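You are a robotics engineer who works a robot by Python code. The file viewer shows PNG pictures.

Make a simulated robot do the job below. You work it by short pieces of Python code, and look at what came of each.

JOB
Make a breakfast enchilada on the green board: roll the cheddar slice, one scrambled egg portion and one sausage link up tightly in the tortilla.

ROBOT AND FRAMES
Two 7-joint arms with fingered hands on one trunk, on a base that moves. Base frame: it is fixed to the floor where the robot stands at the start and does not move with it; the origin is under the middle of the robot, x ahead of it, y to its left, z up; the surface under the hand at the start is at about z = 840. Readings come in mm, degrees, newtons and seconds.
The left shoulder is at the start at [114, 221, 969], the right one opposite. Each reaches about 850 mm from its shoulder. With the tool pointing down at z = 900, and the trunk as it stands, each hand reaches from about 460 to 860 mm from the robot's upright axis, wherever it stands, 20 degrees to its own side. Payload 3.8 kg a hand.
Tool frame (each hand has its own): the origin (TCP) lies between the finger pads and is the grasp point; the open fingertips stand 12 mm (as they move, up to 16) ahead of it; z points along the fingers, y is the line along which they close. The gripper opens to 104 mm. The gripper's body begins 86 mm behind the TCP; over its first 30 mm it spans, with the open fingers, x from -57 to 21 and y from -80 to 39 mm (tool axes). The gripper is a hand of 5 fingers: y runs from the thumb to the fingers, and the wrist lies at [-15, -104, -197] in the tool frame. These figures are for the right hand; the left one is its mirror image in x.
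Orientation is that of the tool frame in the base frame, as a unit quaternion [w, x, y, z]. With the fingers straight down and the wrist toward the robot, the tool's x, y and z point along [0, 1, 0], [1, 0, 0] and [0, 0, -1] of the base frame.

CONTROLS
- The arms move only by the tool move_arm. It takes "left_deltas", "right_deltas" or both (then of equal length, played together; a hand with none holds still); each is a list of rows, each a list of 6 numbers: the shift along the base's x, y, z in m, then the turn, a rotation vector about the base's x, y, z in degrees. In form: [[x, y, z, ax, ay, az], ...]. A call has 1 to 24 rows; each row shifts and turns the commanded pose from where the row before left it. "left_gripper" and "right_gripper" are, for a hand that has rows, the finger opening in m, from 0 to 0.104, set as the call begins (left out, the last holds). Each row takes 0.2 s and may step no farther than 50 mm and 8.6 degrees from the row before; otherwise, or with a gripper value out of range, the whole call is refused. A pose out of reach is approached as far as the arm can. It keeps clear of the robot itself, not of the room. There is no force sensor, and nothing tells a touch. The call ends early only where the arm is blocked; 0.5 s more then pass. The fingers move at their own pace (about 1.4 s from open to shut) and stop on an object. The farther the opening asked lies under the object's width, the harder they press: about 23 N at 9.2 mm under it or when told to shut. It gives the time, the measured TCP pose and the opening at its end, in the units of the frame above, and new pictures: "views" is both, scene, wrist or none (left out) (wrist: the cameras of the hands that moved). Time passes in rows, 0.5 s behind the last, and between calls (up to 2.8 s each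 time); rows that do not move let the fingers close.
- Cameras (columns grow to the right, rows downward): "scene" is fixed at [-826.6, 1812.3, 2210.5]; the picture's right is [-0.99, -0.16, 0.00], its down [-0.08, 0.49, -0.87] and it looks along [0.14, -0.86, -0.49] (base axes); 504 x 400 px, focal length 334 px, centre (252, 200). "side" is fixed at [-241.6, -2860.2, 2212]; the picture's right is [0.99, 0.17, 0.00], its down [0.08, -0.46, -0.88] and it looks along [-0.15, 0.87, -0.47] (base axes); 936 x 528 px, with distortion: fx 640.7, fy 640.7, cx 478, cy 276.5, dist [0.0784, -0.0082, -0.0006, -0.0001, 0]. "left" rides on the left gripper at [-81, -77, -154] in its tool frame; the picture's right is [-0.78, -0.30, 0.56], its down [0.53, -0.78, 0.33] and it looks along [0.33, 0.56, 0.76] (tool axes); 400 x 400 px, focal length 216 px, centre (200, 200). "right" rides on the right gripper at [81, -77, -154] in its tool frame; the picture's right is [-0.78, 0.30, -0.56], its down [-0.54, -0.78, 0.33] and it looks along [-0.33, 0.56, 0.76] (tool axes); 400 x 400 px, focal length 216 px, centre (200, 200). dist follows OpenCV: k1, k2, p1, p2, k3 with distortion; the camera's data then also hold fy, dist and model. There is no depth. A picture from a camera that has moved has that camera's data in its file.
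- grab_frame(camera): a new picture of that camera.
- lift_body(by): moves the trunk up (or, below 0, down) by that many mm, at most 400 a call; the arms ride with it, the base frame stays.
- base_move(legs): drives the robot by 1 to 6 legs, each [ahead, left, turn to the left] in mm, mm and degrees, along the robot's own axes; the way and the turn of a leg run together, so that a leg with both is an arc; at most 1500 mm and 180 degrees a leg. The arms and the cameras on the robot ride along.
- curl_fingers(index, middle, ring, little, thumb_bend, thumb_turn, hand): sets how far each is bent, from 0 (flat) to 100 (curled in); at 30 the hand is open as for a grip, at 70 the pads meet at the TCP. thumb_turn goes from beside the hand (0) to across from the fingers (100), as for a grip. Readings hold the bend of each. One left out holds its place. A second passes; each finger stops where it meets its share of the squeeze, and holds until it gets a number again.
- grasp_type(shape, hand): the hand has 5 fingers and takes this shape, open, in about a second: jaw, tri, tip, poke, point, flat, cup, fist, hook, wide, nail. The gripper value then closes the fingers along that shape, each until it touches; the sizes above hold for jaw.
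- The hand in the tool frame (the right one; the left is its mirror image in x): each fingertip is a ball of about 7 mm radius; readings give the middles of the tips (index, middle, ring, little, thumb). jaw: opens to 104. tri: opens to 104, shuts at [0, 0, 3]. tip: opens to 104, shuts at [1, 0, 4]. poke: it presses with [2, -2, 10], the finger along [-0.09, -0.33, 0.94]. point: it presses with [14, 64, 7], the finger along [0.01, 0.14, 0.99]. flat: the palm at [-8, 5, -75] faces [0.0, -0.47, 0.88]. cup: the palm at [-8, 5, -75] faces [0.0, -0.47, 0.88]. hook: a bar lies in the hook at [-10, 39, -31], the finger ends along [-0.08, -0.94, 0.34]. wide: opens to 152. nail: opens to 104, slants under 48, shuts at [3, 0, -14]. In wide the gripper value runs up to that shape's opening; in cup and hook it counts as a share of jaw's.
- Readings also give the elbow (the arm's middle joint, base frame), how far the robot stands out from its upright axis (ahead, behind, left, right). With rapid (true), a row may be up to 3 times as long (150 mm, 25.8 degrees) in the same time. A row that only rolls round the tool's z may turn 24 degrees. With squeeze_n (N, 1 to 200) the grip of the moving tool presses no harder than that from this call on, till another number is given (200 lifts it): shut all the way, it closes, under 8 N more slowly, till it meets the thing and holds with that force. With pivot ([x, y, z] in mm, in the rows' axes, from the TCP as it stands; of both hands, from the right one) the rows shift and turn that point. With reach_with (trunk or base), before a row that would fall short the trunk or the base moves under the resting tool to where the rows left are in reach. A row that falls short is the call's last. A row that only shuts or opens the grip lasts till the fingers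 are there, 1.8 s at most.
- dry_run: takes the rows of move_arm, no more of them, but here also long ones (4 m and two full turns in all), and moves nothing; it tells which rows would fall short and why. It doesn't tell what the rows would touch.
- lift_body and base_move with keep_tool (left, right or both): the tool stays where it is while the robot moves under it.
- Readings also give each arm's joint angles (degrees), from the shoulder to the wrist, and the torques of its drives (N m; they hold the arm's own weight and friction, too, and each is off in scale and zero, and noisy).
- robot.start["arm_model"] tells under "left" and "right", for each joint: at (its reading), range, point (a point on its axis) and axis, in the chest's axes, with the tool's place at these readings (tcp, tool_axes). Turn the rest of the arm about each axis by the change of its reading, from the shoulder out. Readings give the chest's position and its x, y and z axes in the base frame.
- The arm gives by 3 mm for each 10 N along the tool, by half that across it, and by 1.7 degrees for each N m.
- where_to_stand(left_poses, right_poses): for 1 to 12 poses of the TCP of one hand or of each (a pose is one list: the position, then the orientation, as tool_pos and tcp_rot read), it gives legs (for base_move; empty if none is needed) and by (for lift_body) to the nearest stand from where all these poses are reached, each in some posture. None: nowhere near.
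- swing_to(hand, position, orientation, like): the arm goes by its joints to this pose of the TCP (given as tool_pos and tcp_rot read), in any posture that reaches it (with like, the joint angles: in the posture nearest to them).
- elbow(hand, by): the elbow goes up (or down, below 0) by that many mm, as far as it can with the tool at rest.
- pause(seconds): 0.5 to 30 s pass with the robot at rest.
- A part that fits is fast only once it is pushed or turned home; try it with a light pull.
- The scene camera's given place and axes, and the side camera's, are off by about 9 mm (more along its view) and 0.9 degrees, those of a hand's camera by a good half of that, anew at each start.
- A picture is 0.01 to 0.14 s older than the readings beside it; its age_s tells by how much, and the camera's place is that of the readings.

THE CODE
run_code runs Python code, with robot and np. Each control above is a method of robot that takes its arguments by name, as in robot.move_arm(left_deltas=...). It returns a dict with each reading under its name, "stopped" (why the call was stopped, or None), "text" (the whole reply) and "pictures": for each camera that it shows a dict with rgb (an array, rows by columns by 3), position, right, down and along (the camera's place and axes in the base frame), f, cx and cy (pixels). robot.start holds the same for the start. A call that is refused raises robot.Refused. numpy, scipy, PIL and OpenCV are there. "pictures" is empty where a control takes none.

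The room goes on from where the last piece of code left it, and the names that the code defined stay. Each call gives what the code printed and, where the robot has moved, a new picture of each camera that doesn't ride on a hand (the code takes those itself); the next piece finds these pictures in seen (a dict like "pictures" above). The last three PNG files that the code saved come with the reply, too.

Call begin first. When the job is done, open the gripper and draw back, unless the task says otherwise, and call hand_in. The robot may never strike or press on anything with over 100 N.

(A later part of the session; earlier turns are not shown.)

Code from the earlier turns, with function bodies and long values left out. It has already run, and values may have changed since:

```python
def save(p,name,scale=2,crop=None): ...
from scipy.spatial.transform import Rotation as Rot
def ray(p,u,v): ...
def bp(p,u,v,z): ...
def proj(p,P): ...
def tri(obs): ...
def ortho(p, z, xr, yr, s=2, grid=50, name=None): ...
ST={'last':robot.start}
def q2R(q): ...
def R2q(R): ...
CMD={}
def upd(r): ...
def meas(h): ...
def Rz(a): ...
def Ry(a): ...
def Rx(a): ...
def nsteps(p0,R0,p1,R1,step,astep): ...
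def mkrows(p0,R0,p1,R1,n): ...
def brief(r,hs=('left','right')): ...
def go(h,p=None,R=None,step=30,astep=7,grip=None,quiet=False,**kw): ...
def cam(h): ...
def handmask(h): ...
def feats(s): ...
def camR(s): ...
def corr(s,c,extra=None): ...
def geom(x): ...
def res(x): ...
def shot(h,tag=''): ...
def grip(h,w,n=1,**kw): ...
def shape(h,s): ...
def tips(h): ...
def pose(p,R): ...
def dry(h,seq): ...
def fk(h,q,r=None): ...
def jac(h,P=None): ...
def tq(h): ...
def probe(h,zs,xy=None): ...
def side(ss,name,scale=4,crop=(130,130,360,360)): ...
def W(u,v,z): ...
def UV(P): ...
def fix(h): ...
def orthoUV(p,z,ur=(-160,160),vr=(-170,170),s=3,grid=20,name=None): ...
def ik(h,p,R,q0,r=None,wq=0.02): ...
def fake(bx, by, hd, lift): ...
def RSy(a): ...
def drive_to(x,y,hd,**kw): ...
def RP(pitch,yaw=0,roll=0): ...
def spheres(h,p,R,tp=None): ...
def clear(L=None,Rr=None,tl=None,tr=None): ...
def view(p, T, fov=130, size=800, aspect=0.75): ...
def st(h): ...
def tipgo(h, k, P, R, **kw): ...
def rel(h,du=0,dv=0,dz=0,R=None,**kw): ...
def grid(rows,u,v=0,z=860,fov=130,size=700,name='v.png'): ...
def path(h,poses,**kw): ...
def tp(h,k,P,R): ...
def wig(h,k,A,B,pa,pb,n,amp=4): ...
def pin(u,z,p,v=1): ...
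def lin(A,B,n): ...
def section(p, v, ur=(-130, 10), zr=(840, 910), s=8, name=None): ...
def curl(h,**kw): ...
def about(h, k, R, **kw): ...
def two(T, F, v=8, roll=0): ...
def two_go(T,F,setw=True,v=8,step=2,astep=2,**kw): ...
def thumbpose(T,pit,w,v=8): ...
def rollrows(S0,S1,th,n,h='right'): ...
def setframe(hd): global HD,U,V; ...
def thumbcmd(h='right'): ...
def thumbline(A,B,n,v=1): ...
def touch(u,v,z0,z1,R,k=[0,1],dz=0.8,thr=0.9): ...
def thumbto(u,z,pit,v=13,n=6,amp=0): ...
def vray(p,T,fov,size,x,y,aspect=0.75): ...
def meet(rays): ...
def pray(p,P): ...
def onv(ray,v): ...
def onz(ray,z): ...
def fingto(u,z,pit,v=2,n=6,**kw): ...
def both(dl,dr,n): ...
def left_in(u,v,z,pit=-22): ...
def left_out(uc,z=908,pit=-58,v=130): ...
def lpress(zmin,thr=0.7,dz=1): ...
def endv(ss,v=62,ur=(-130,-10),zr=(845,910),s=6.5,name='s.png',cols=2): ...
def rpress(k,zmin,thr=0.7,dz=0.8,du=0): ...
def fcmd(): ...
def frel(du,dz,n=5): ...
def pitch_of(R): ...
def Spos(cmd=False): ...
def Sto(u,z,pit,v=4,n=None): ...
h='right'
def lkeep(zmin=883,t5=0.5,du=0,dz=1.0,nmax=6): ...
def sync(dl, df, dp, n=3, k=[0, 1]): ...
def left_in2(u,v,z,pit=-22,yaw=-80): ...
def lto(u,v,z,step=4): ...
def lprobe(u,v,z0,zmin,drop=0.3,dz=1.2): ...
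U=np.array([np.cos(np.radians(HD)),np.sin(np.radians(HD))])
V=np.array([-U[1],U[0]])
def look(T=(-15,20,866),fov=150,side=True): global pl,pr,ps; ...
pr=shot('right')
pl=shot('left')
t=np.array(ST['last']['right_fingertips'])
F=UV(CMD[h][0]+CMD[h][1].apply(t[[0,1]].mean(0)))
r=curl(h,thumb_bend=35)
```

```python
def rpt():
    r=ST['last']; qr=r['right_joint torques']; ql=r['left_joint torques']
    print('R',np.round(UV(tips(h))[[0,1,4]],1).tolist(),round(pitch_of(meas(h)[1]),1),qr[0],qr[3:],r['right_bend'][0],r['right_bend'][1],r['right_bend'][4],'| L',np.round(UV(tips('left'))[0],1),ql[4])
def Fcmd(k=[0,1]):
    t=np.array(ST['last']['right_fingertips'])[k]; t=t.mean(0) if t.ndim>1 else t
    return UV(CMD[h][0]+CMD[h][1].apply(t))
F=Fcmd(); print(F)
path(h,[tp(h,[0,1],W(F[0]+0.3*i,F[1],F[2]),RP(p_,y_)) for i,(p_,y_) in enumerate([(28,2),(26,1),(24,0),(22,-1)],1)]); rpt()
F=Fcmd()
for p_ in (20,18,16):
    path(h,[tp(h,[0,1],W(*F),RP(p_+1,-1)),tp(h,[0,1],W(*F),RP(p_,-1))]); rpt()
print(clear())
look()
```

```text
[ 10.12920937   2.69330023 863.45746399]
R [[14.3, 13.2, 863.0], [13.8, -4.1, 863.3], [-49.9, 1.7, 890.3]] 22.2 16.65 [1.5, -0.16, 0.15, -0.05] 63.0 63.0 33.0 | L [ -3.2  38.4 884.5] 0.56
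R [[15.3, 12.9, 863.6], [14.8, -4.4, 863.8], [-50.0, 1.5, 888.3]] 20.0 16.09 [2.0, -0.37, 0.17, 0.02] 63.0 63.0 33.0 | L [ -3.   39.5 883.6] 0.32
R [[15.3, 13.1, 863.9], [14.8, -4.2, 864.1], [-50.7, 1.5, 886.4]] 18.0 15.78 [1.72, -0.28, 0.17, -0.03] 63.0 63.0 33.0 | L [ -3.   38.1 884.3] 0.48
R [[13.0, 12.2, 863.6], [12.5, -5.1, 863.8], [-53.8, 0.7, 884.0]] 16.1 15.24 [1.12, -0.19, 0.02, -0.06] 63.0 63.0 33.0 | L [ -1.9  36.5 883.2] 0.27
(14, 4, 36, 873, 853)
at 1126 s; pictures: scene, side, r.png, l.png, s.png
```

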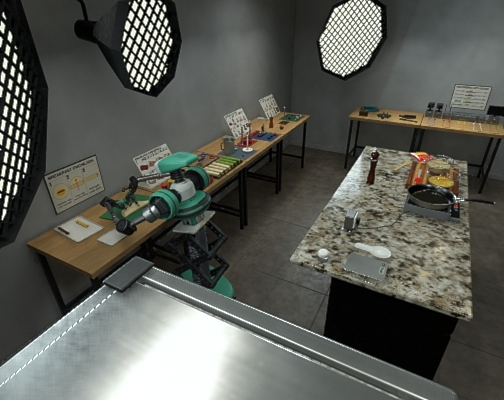

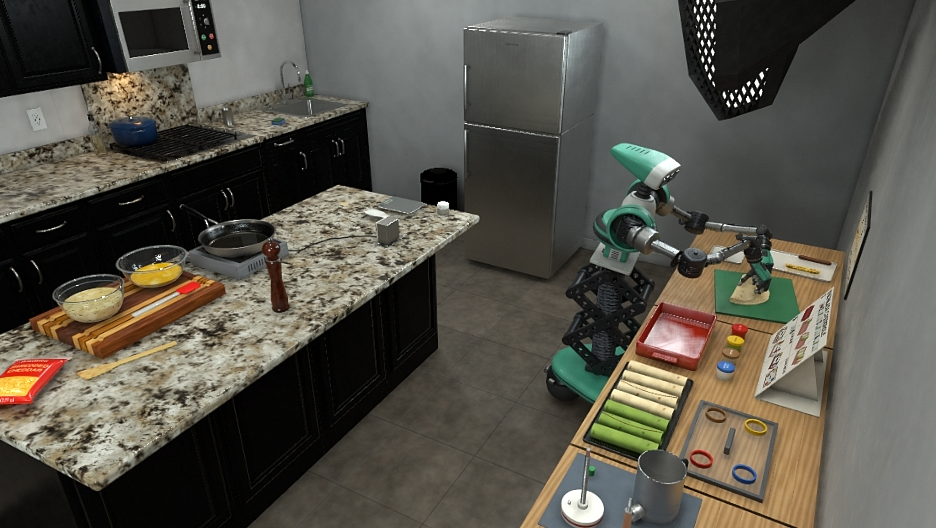

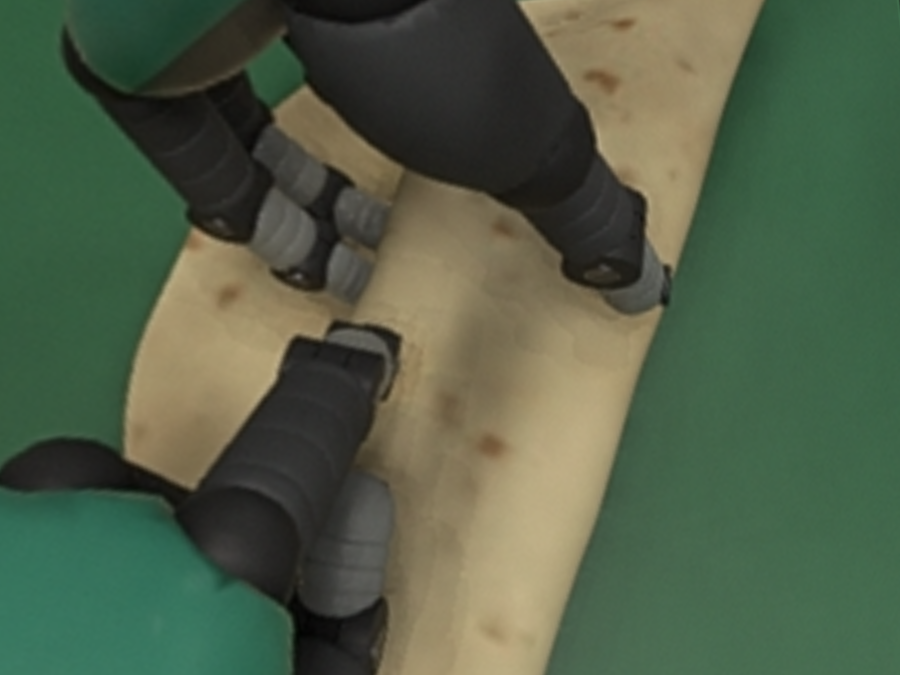

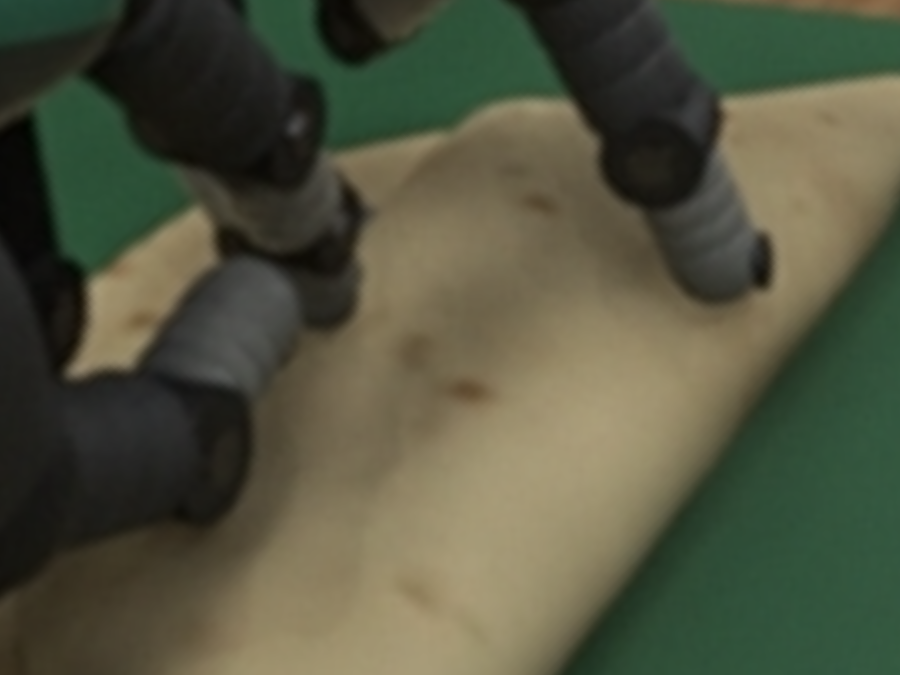

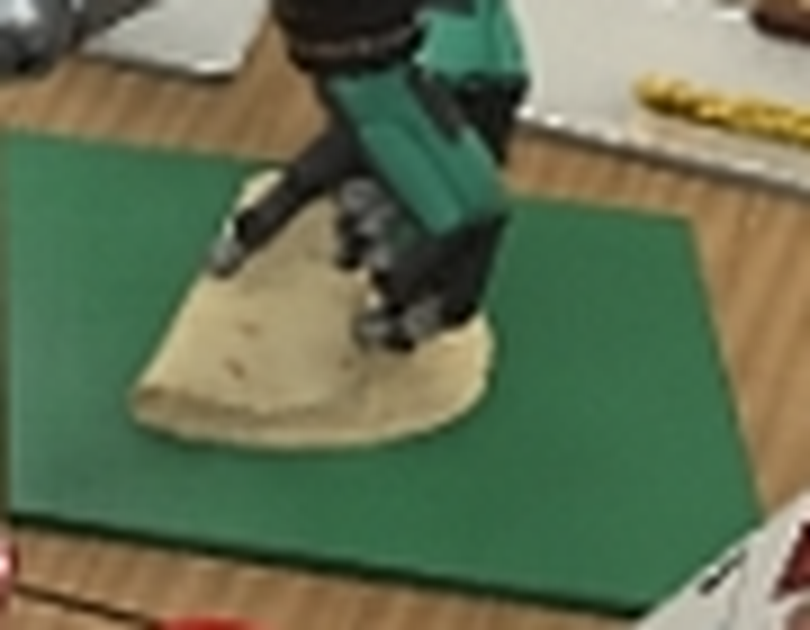

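```python
st('right')
rel('left',dz=-0.8,step=3,quiet=True); rpt()
rel(h,dz=-1,step=3,quiet=True); rpt()
F=Fcmd()
for p_ in (15,14,13):
    path(h,[tp(h,[0,1],W(*F),RP(p_,-1))]); rpt()
st('right')
look()
```

```text
right tcp [ -1.7   6.3 872.2] err [1.4 0.8 0.3] w 55.5 tips [[13.0, 12.2, 863.6], [12.5, -5.1, 863.8], [11.0, -18.9, 935.4], [-53.8, 0.7, 884.0]] tq [15.24, -0.16, 6.88, 1.12, -0.19, 0.02, -0.06] elb [ 206. -482. 1075.]
R [[13.0, 12.2, 863.5], [12.5, -5.1, 863.7], [-54.3, 1.1, 884.4]] 16.2 15.21 [1.37, -0.22, 0.08, -0.05] 63.0 63.0 33.0 | L [ -1.7  38.5 882.9] 0.41
R [[13.0, 12.2, 863.5], [12.5, -5.1, 863.7], [-54.3, 1.1, 884.4]] 16.2 15.18 [1.56, -0.22, 0.03, -0.04] 63.0 63.0 33.0 | L [ -1.7  38.5 883. ] 0.4
R [[14.0, 13.9, 864.5], [13.5, -3.4, 864.6], [-53.4, 2.3, 884.2]] 15.3 13.99 [1.49, -0.28, 0.14, 0.01] 63.0 63.0 33.0 | L [ -1.8  38.5 882.9] 0.5
R [[13.9, 14.0, 864.8], [13.4, -3.3, 864.9], [-54.7, 3.7, 884.8]] 14.5 13.01 [1.51, -0.31, 0.09, -0.01] 63.0 63.0 33.0 | L [ -1.8  37.2 883.3] 0.48
R [[13.0, 12.5, 864.0], [12.4, -4.8, 864.2], [-56.1, 2.3, 882.5]] 13.3 13.34 [1.25, -0.44, -0.1, 0.0] 63.0 63.0 33.0 | L [ -1.8  37.1 883.3] 0.45
right tcp [ -2.1   6.6 871.8] err [1.4 1.1 1.7] w 57.6 tips [[13.0, 12.5, 864.0], [12.4, -4.8, 864.2], [7.4, -18.5, 935.5], [-56.1, 2.3, 882.5]] tq [13.34, 0.78, 5.44, 1.25, -0.44, -0.1, 0.0] elb [ 198. -487. 1073.]
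at 1128 s; pictures: scene, side, r.png, l.png, s.png
```

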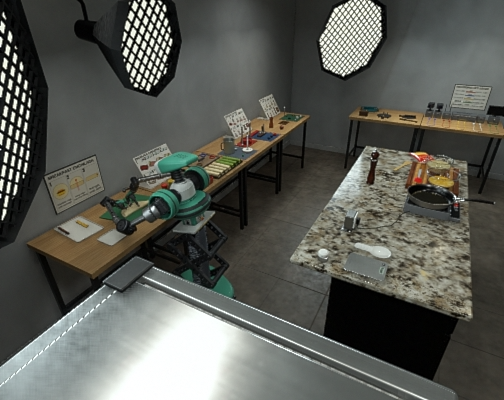

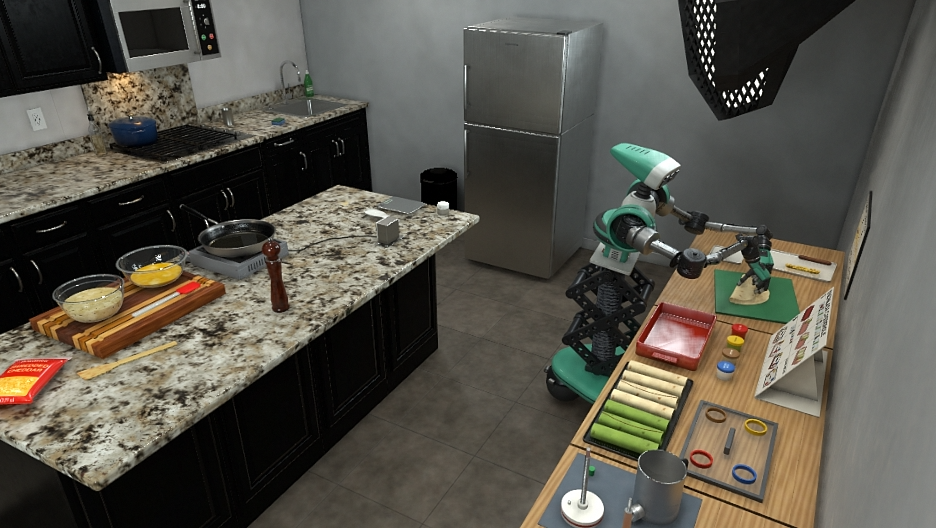

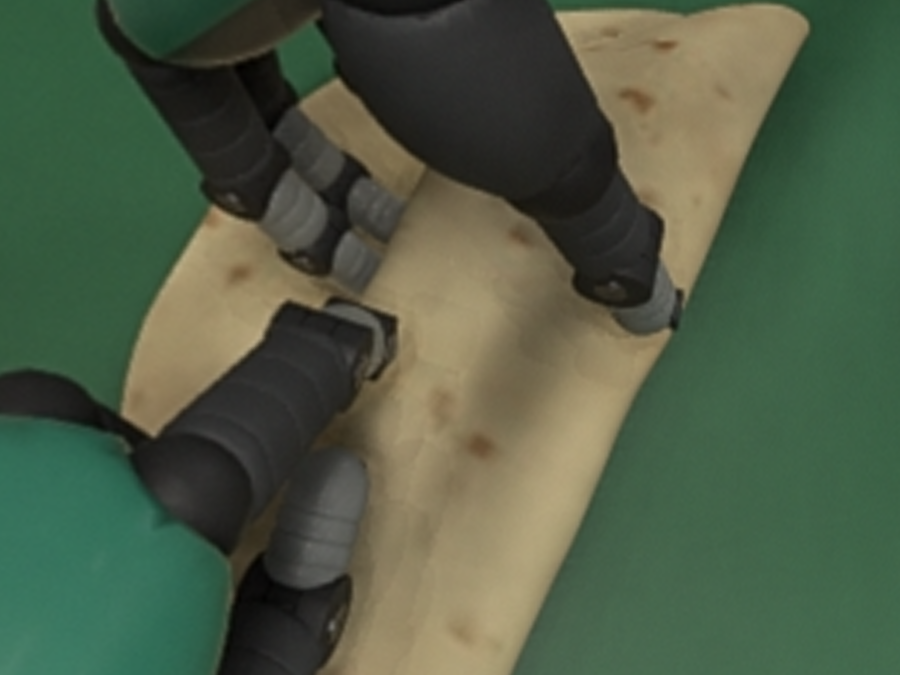

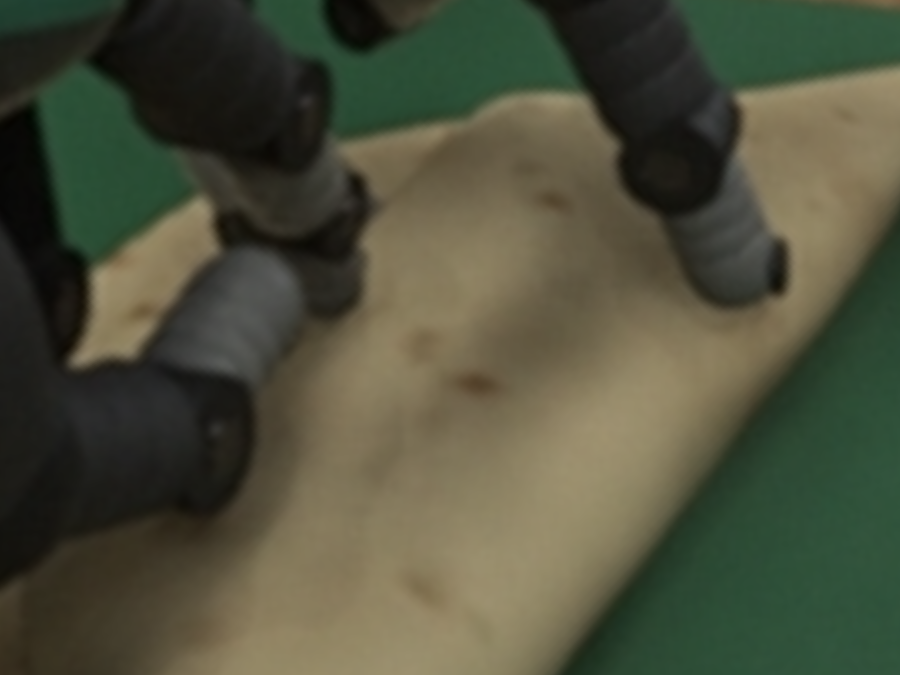

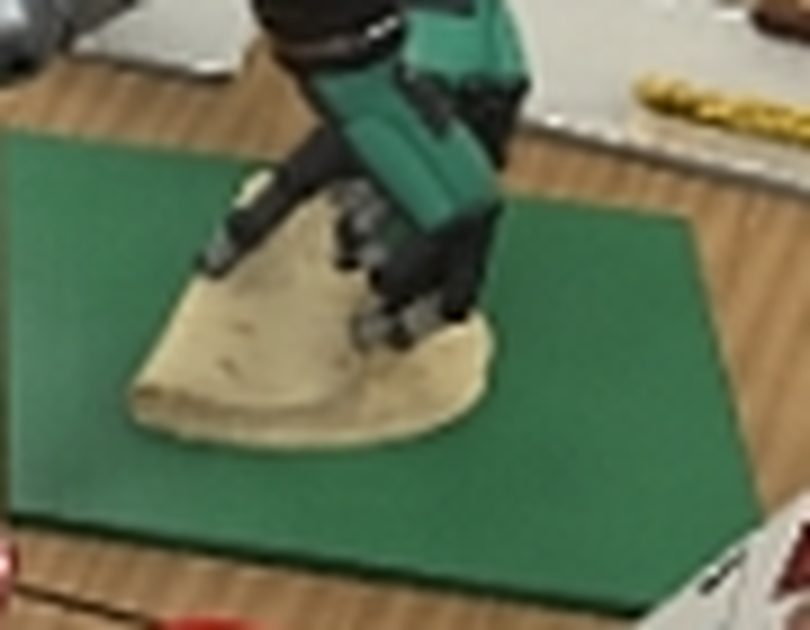

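```python
F=Fcmd()
path(h,[tp(h,[0,1],W(F[0],F[1],F[2]+0.5),RP(p_,-1)) for p_ in (15,17,18)]); rpt()
curl(h,thumb_bend=17); rpt(); print(ST['last']['right_fingertips'])
F=Fcmd(); t=np.array(ST['last']['right_fingertips'])
for pit in (15,10,6,3):
    x=tp(h,[0,1],W(*F),RP(pit,-1)); print(pit,clear(Rr=x),np.round(UV(x[0]+x[1].apply(t[4])),1))
```

```text
R [[14.0, 12.3, 862.5], [13.5, -5.0, 862.7], [-52.5, 2.4, 885.5]] 18.0 16.08 [1.14, -0.3, 0.08, -0.03] 63.0 63.0 33.0 | L [ -1.2  38.5 882.9] 0.68
R [[14.3, 12.1, 862.6], [13.8, -5.2, 862.9], [-63.6, -1.4, 895.4]] 18.1 16.93 [1.28, -0.35, 0.12, -0.04] 63.0 63.0 18.0 | L [ -1.   38.4 882.8] 0.56
[[6.1, 16.4, 4.2], [-11.2, 16.1, 4.0], [-24.7, -5.0, -64.4], [-36.8, -6.4, -69.8], [-8.4, -67.6, -2.9]]
15 (14, 4, 36, 873, 853) [-67.9  -1.8 891.4]
10 (15, 0, 1, 873, 853) [-70.1  -1.7 884.4]
6 (14, 0, 1, 873, 853) [-71.4  -1.7 878.7]
3 (13, 0, 1, 873, 853) [-72.1  -1.7 874.3]
at 1130 s; pictures: scene, side
```

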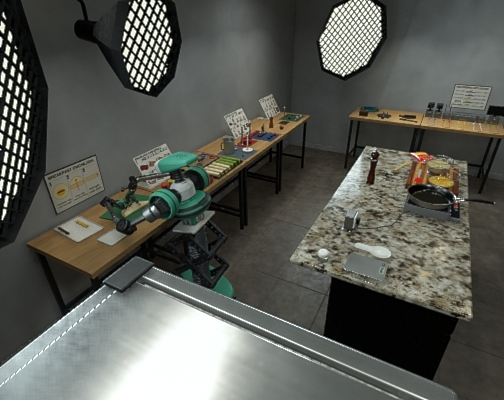

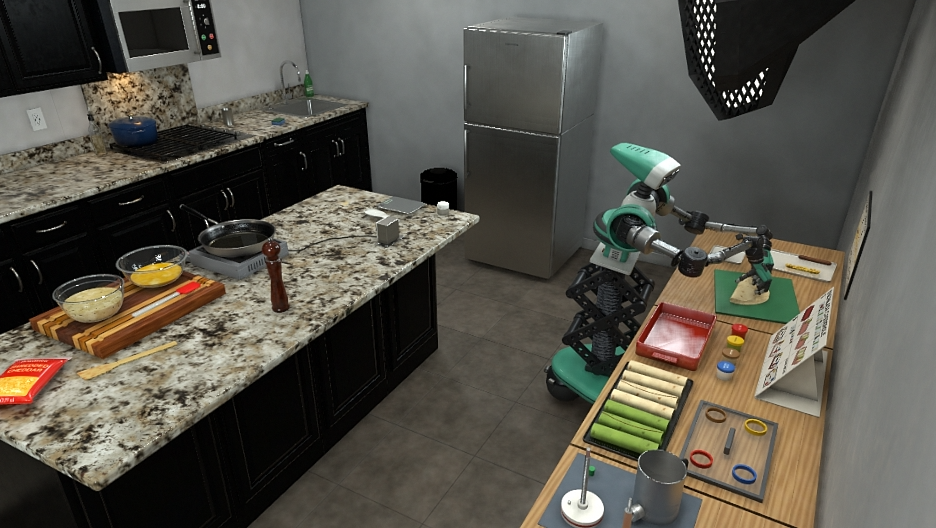

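```python
F=Fcmd()
path(h,[tp(h,[0,1],W(F[0]-0.1*i,F[1],F[2]+0.15*i),RP(p_,-1)) for i,p_ in enumerate((16,14,12,10,8,6,5),1)],squeeze_n=6); rpt()
for b in (23,28,33):
    curl(h,thumb_bend=b); rpt()
look()
```

```text
R [[13.2, 13.2, 864.6], [12.7, -4.1, 864.8], [-68.6, -0.2, 877.5]] 5.0 15.58 [1.21, -0.44, 0.13, -0.01] 63.0 63.0 20.0 | L [-6.000e-01  3.720e+01  8.824e+02] 0.62
R [[13.1, 13.3, 864.7], [12.6, -4.0, 864.8], [-66.9, 1.0, 877.0]] 5.2 15.42 [1.39, -0.61, 0.17, 0.01] 63.0 63.0 30.0 | L [ -2.   38.3 882.3] 0.67
R [[12.9, 13.1, 864.9], [12.4, -4.2, 865.0], [-64.5, 0.4, 876.0]] 5.2 15.57 [1.18, -0.78, 0.28, 0.04] 63.0 63.0 30.0 | L [ -2.5  35.7 883.9] 0.76
R [[12.4, 12.9, 863.4], [11.9, -4.4, 863.5], [-64.6, -0.1, 874.7]] 5.2 15.58 [0.78, -0.9, 0.38, 0.08] 63.0 63.0 34.0 | L [ -1.5  36.6 882.9] 0.8
at 1136 s; pictures: scene, side, r.png, l.png, s.png
```

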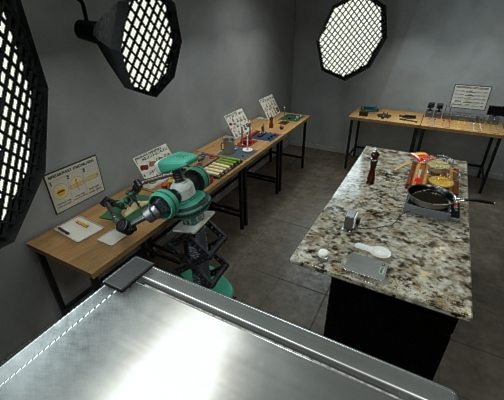

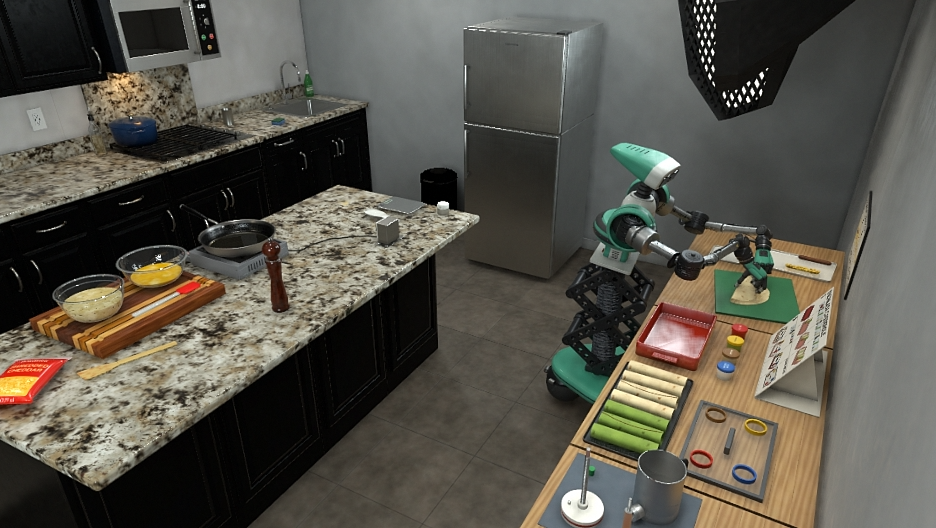

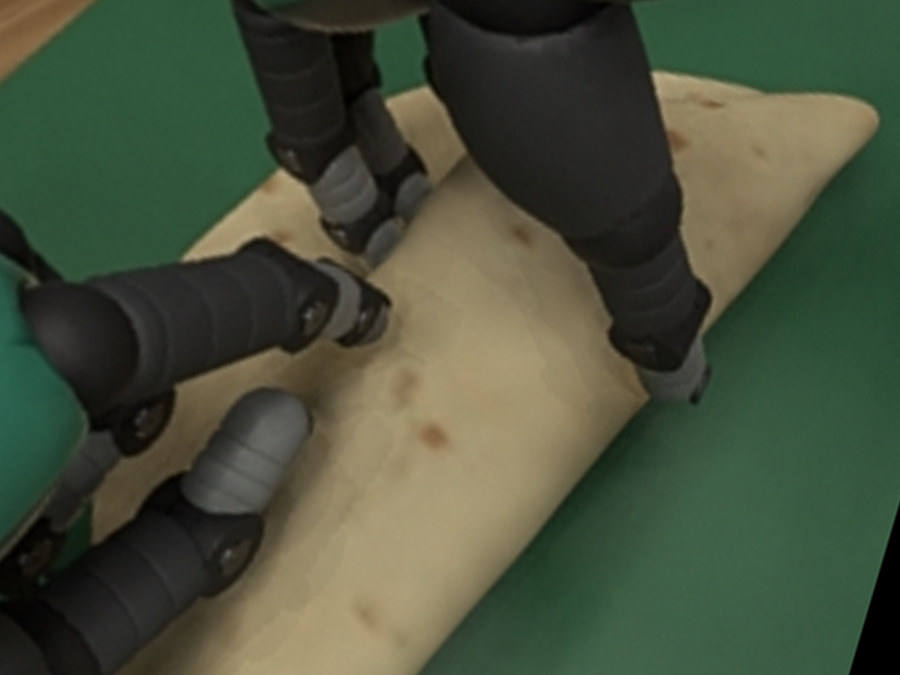

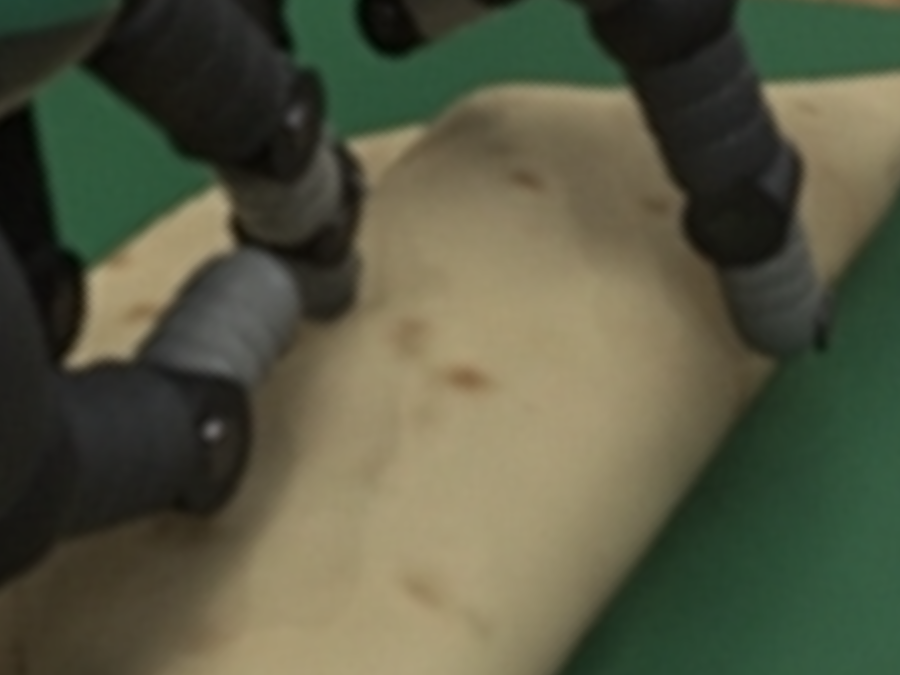

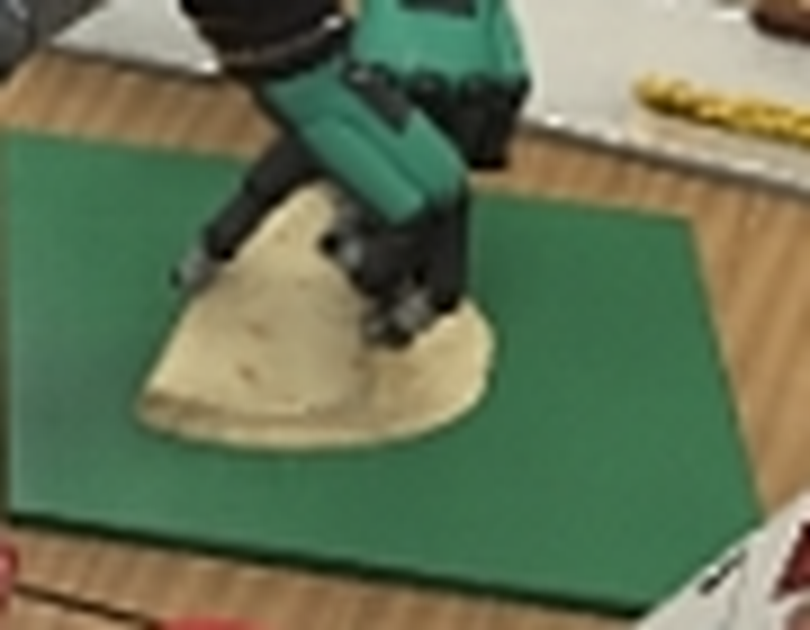

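```python
rel('left',du=-0.5,dz=-1.2,step=3,quiet=True); rpt()
upd(robot.move_arm(right_deltas=[[0,0,0,0,0,0]],squeeze_n=12))
curl(h,thumb_bend=12); rpt(); print(ST['last']['right_fingertips'])
F=Fcmd()
path(h,[tp(h,[0,1],W(F[0],F[1],F[2]+0.2*i),RP(p_,-1)) for i,p_ in enumerate((3.5,2,0.5,-1,-2.5,-3.5),1)],squeeze_n=6); rpt()
for b in (20,26,31):
    curl(h,thumb_bend=b); rpt()
look()
```

```text
R [[12.4, 12.9, 863.4], [11.9, -4.4, 863.5], [-64.6, -0.1, 874.7]] 5.2 15.71 [1.07, -0.94, 0.44, 0.07] 63.0 63.0 34.0 | L [ -2.2  37.7 882.5] 0.82
R [[12.9, 13.0, 863.1], [12.4, -4.3, 863.2], [-71.0, -1.5, 878.0]] 5.2 15.63 [1.46, -0.54, 0.13, 0.01] 63.0 63.0 24.0 | L [ -4.7  36.7 882.9] 0.42
[[6.1, 16.4, 4.2], [-11.2, 16.1, 4.0], [-24.7, -5.0, -64.4], [-36.8, -6.4, -69.8], [-9.4, -68.3, -3.1]]
R [[12.5, 11.7, 863.7], [12.0, -5.6, 863.9], [-74.1, -2.1, 866.8]] -3.6 14.79 [1.3, -0.66, 0.12, -0.01] 63.0 63.0 9.0 | L [ -3.1  37.5 882.3] 0.34
R [[12.6, 11.7, 863.7], [12.0, -5.6, 863.9], [-70.1, -1.3, 864.7]] -3.5 14.97 [1.6, -0.75, 0.09, -0.05] 63.0 63.0 29.0 | L [ -3.2  37.3 882.5] 0.35
R [[12.2, 11.6, 863.8], [11.6, -5.7, 864.0], [-68.5, -1.1, 863.9]] -3.5 15.07 [1.01, -0.93, 0.13, 0.03] 63.0 63.0 34.0 | L [ -4.   38.1 882.3] 0.41
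R [[11.9, 12.4, 865.0], [11.4, -4.8, 865.2], [-66.7, -0.2, 864.3]] -3.5 14.81 [0.78, -1.08, 0.19, 0.06] 63.0 63.0 29.0 | L [ -3.9  37.4 883.7] 0.54
at 1143 s; pictures: scene, side, r.png, l.png, s.png
```

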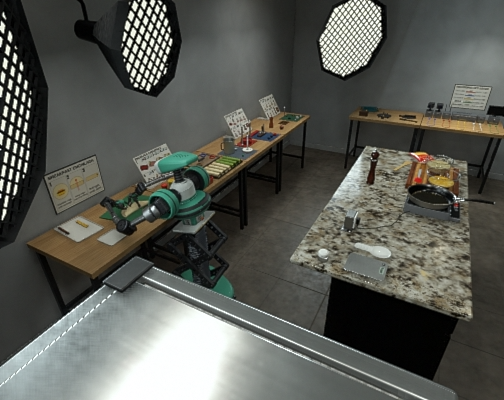

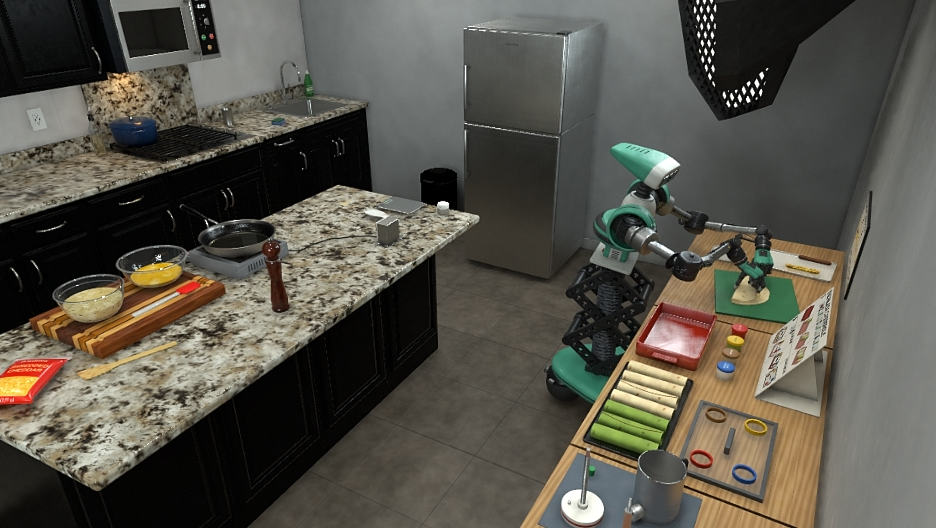

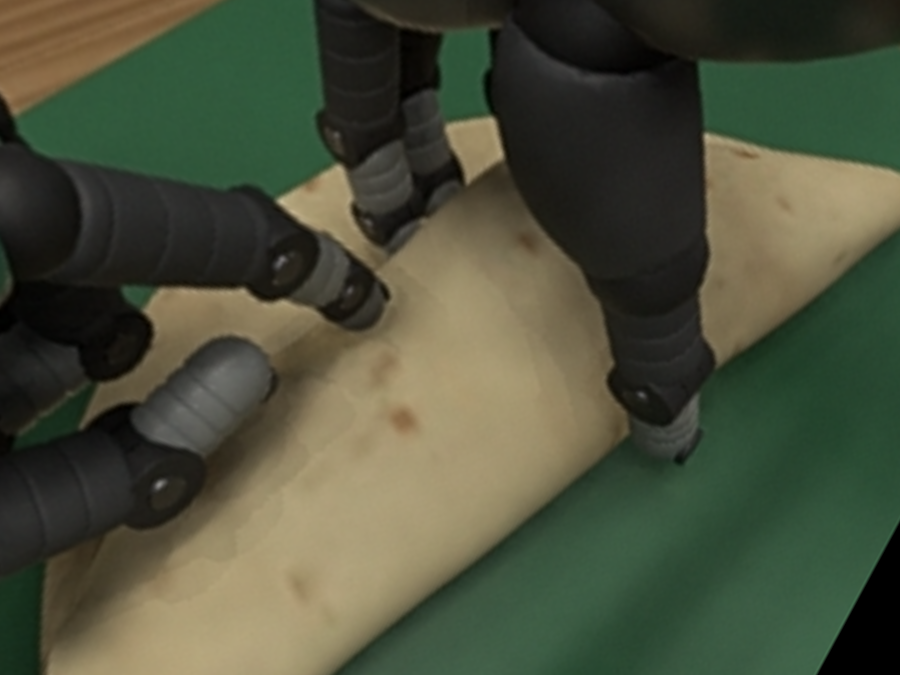

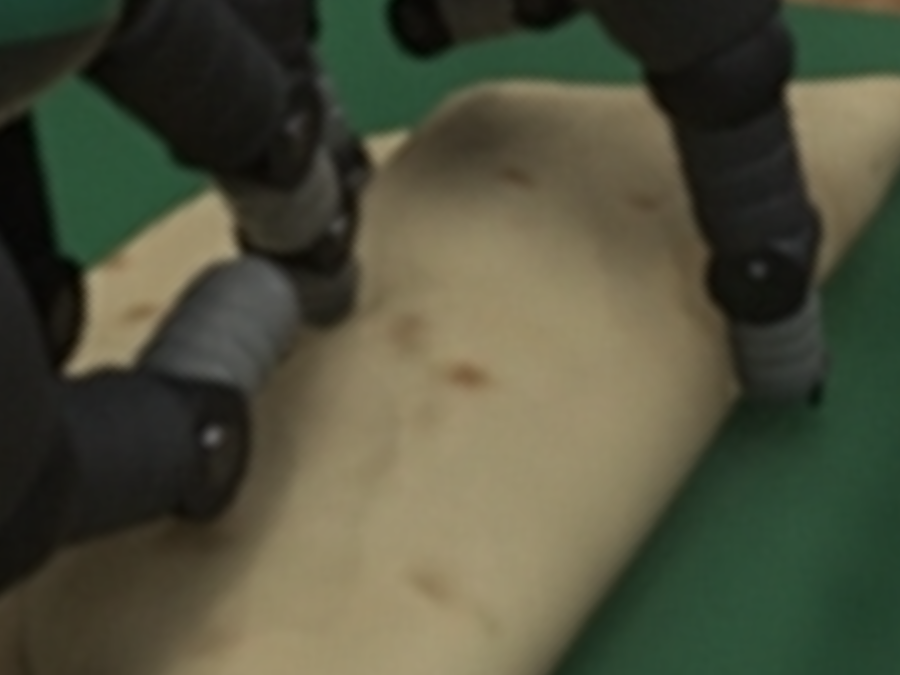

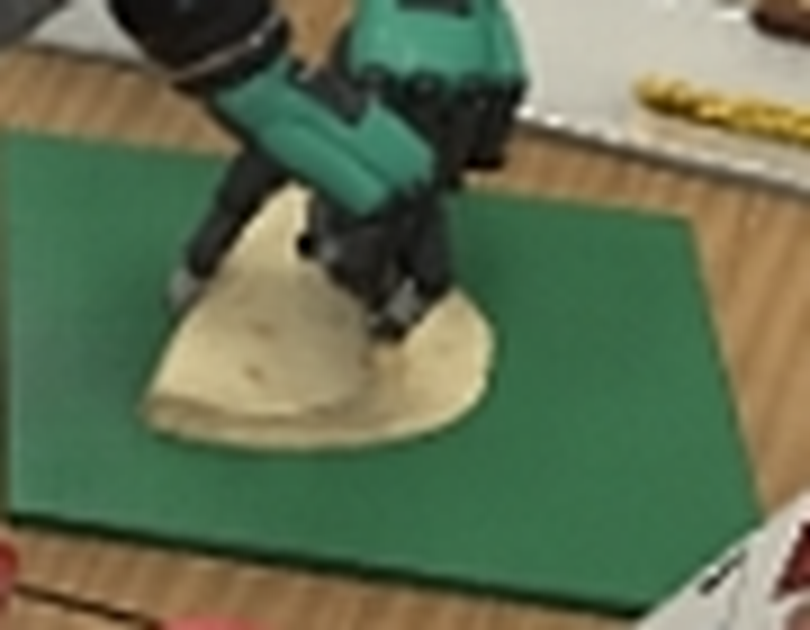

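```python
for b in (35,39,43):
    curl(h,thumb_bend=b); rpt()
look()
```

```text
R [[11.7, 12.3, 865.0], [11.2, -5.0, 865.2], [-64.2, -1.2, 864.7]] -3.5 14.9 [0.43, -1.26, 0.43, 0.13] 63.0 63.0 34.0 | L [ -3.6  38.3 883. ] 0.62
R [[12.1, 11.9, 865.7], [11.6, -5.4, 865.8], [-63.5, -1.3, 865.6]] -3.7 15.35 [0.79, -1.21, 0.43, 0.12] 63.0 63.0 35.0 | L [ -2.9  37.6 883.6] 0.81
R [[11.9, 11.7, 865.6], [12.5, -5.5, 866.7], [-62.5, -1.2, 864.7]] -3.7 15.59 [0.62, -1.33, 0.43, 0.15] 63.0 63.0 36.0 | L [ -2.5  37.8 883.4] 0.7
at 1148 s; pictures: scene, side, r.png, l.png, s.png
```

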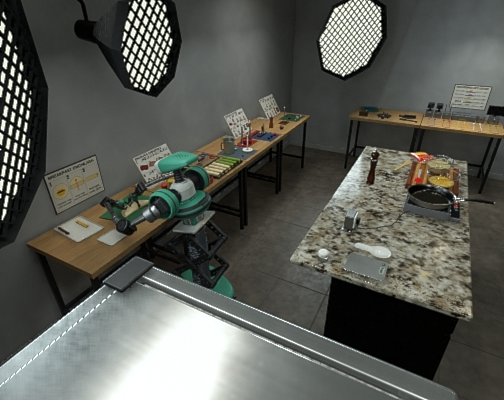

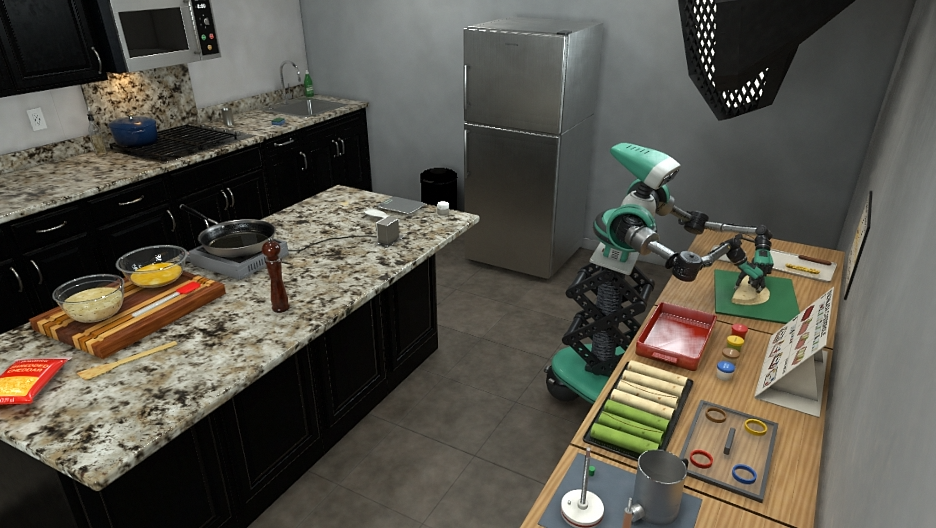

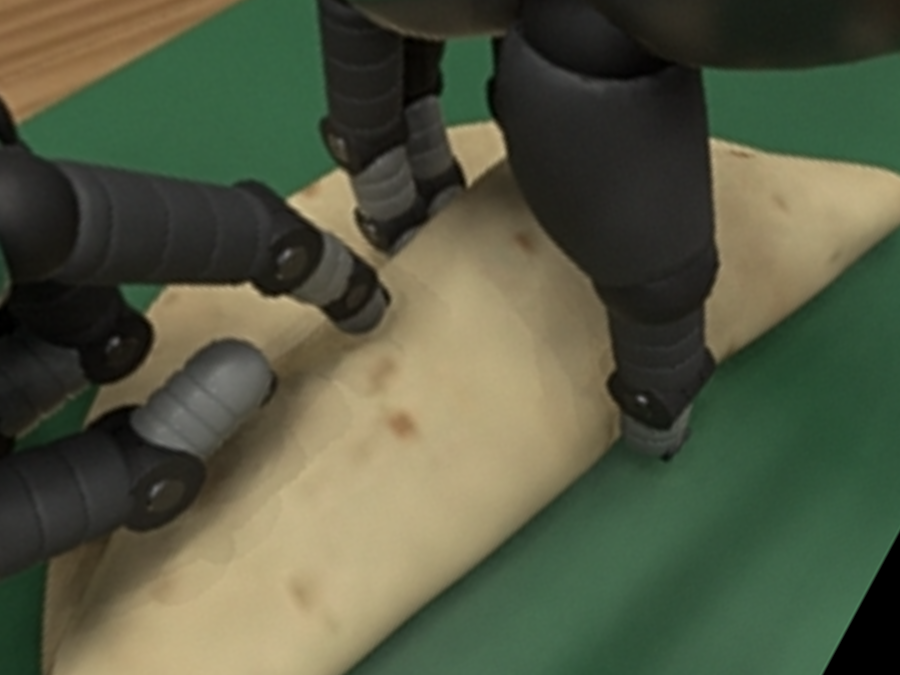

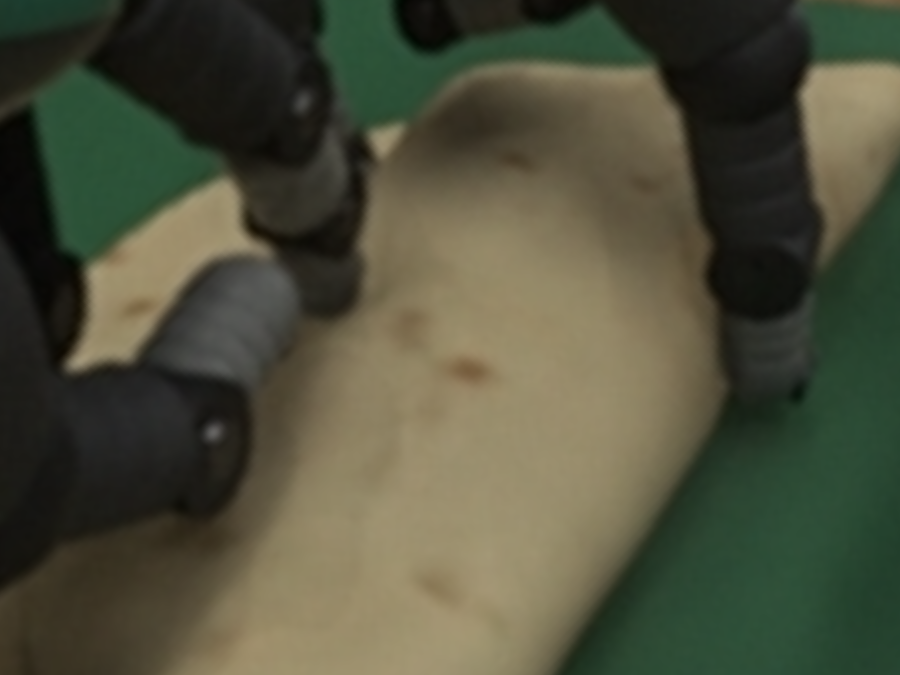

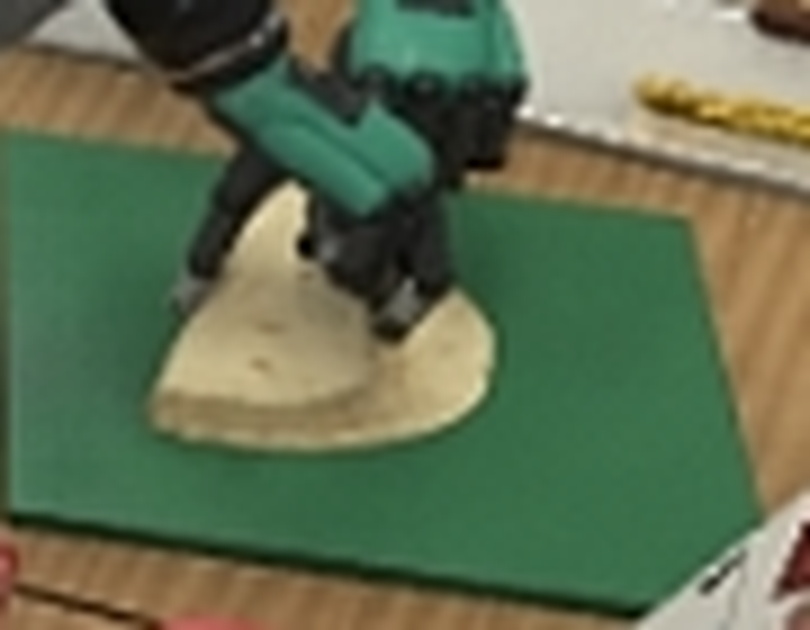

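```python
rel('left',dz=5,step=2.5,quiet=True); rpt()
curl(h,thumb_bend=47); rpt()
def rot(c,dp,du=0,dz=0,n=3,**kw):
    # rotate right hand by dp (pitch, deg) about point c=(u,z) (measured frame), shifting that point by du,dz
    p0,R0=CMD[h]; pm,_=meas(h); C=W(c[0],0,c[1])-(pm-p0); ps=[]
    for i in range(1,n+1):
        Q=Rot.from_rotvec(np.r_[V,0]*np.radians(dp*i/n)); ps.append((C+Q.apply(p0-C)+np.r_[U*du,dz]*i/n,Q*R0))
    path(h,ps,**kw); rpt()
rot((-8,866.5),6,du=1,n=3)
rot((-7,866.5),6,du=1,n=3)
look()
```

```text
R [[13.6, 13.8, 864.5], [14.9, -4.6, 865.0], [-59.1, 0.5, 862.5]] -3.7 15.58 [0.83, -0.95, 0.14, 0.06] 62.0 62.0 36.0 | L [ -4.   38.1 886.2] 0.73
R [[14.7, 13.8, 862.9], [14.8, -4.5, 865.3], [-58.2, 1.2, 862.0]] -3.7 15.02 [1.54, -0.79, 0.2, 0.03] 61.0 61.0 36.0 | L [ -2.9  37.  886.5] 0.83
R [[13.6, 12.9, 861.6], [14.6, -5.3, 863.5], [-59.1, 0.4, 868.3]] 2.3 15.74 [1.63, -0.87, 0.32, 0.08] 61.0 61.0 36.0 | L [ -2.8  39.  886.4] 0.82
R [[16.8, 13.4, 860.2], [17.4, -4.4, 861.4], [-54.7, 0.9, 874.7]] 8.4 16.34 [1.44, -0.64, 0.31, 0.06] 61.0 61.0 36.0 | L [ -2.1  37.4 885.8] 0.89
at 1152 s; pictures: scene, side, r.png, l.png, s.png
```

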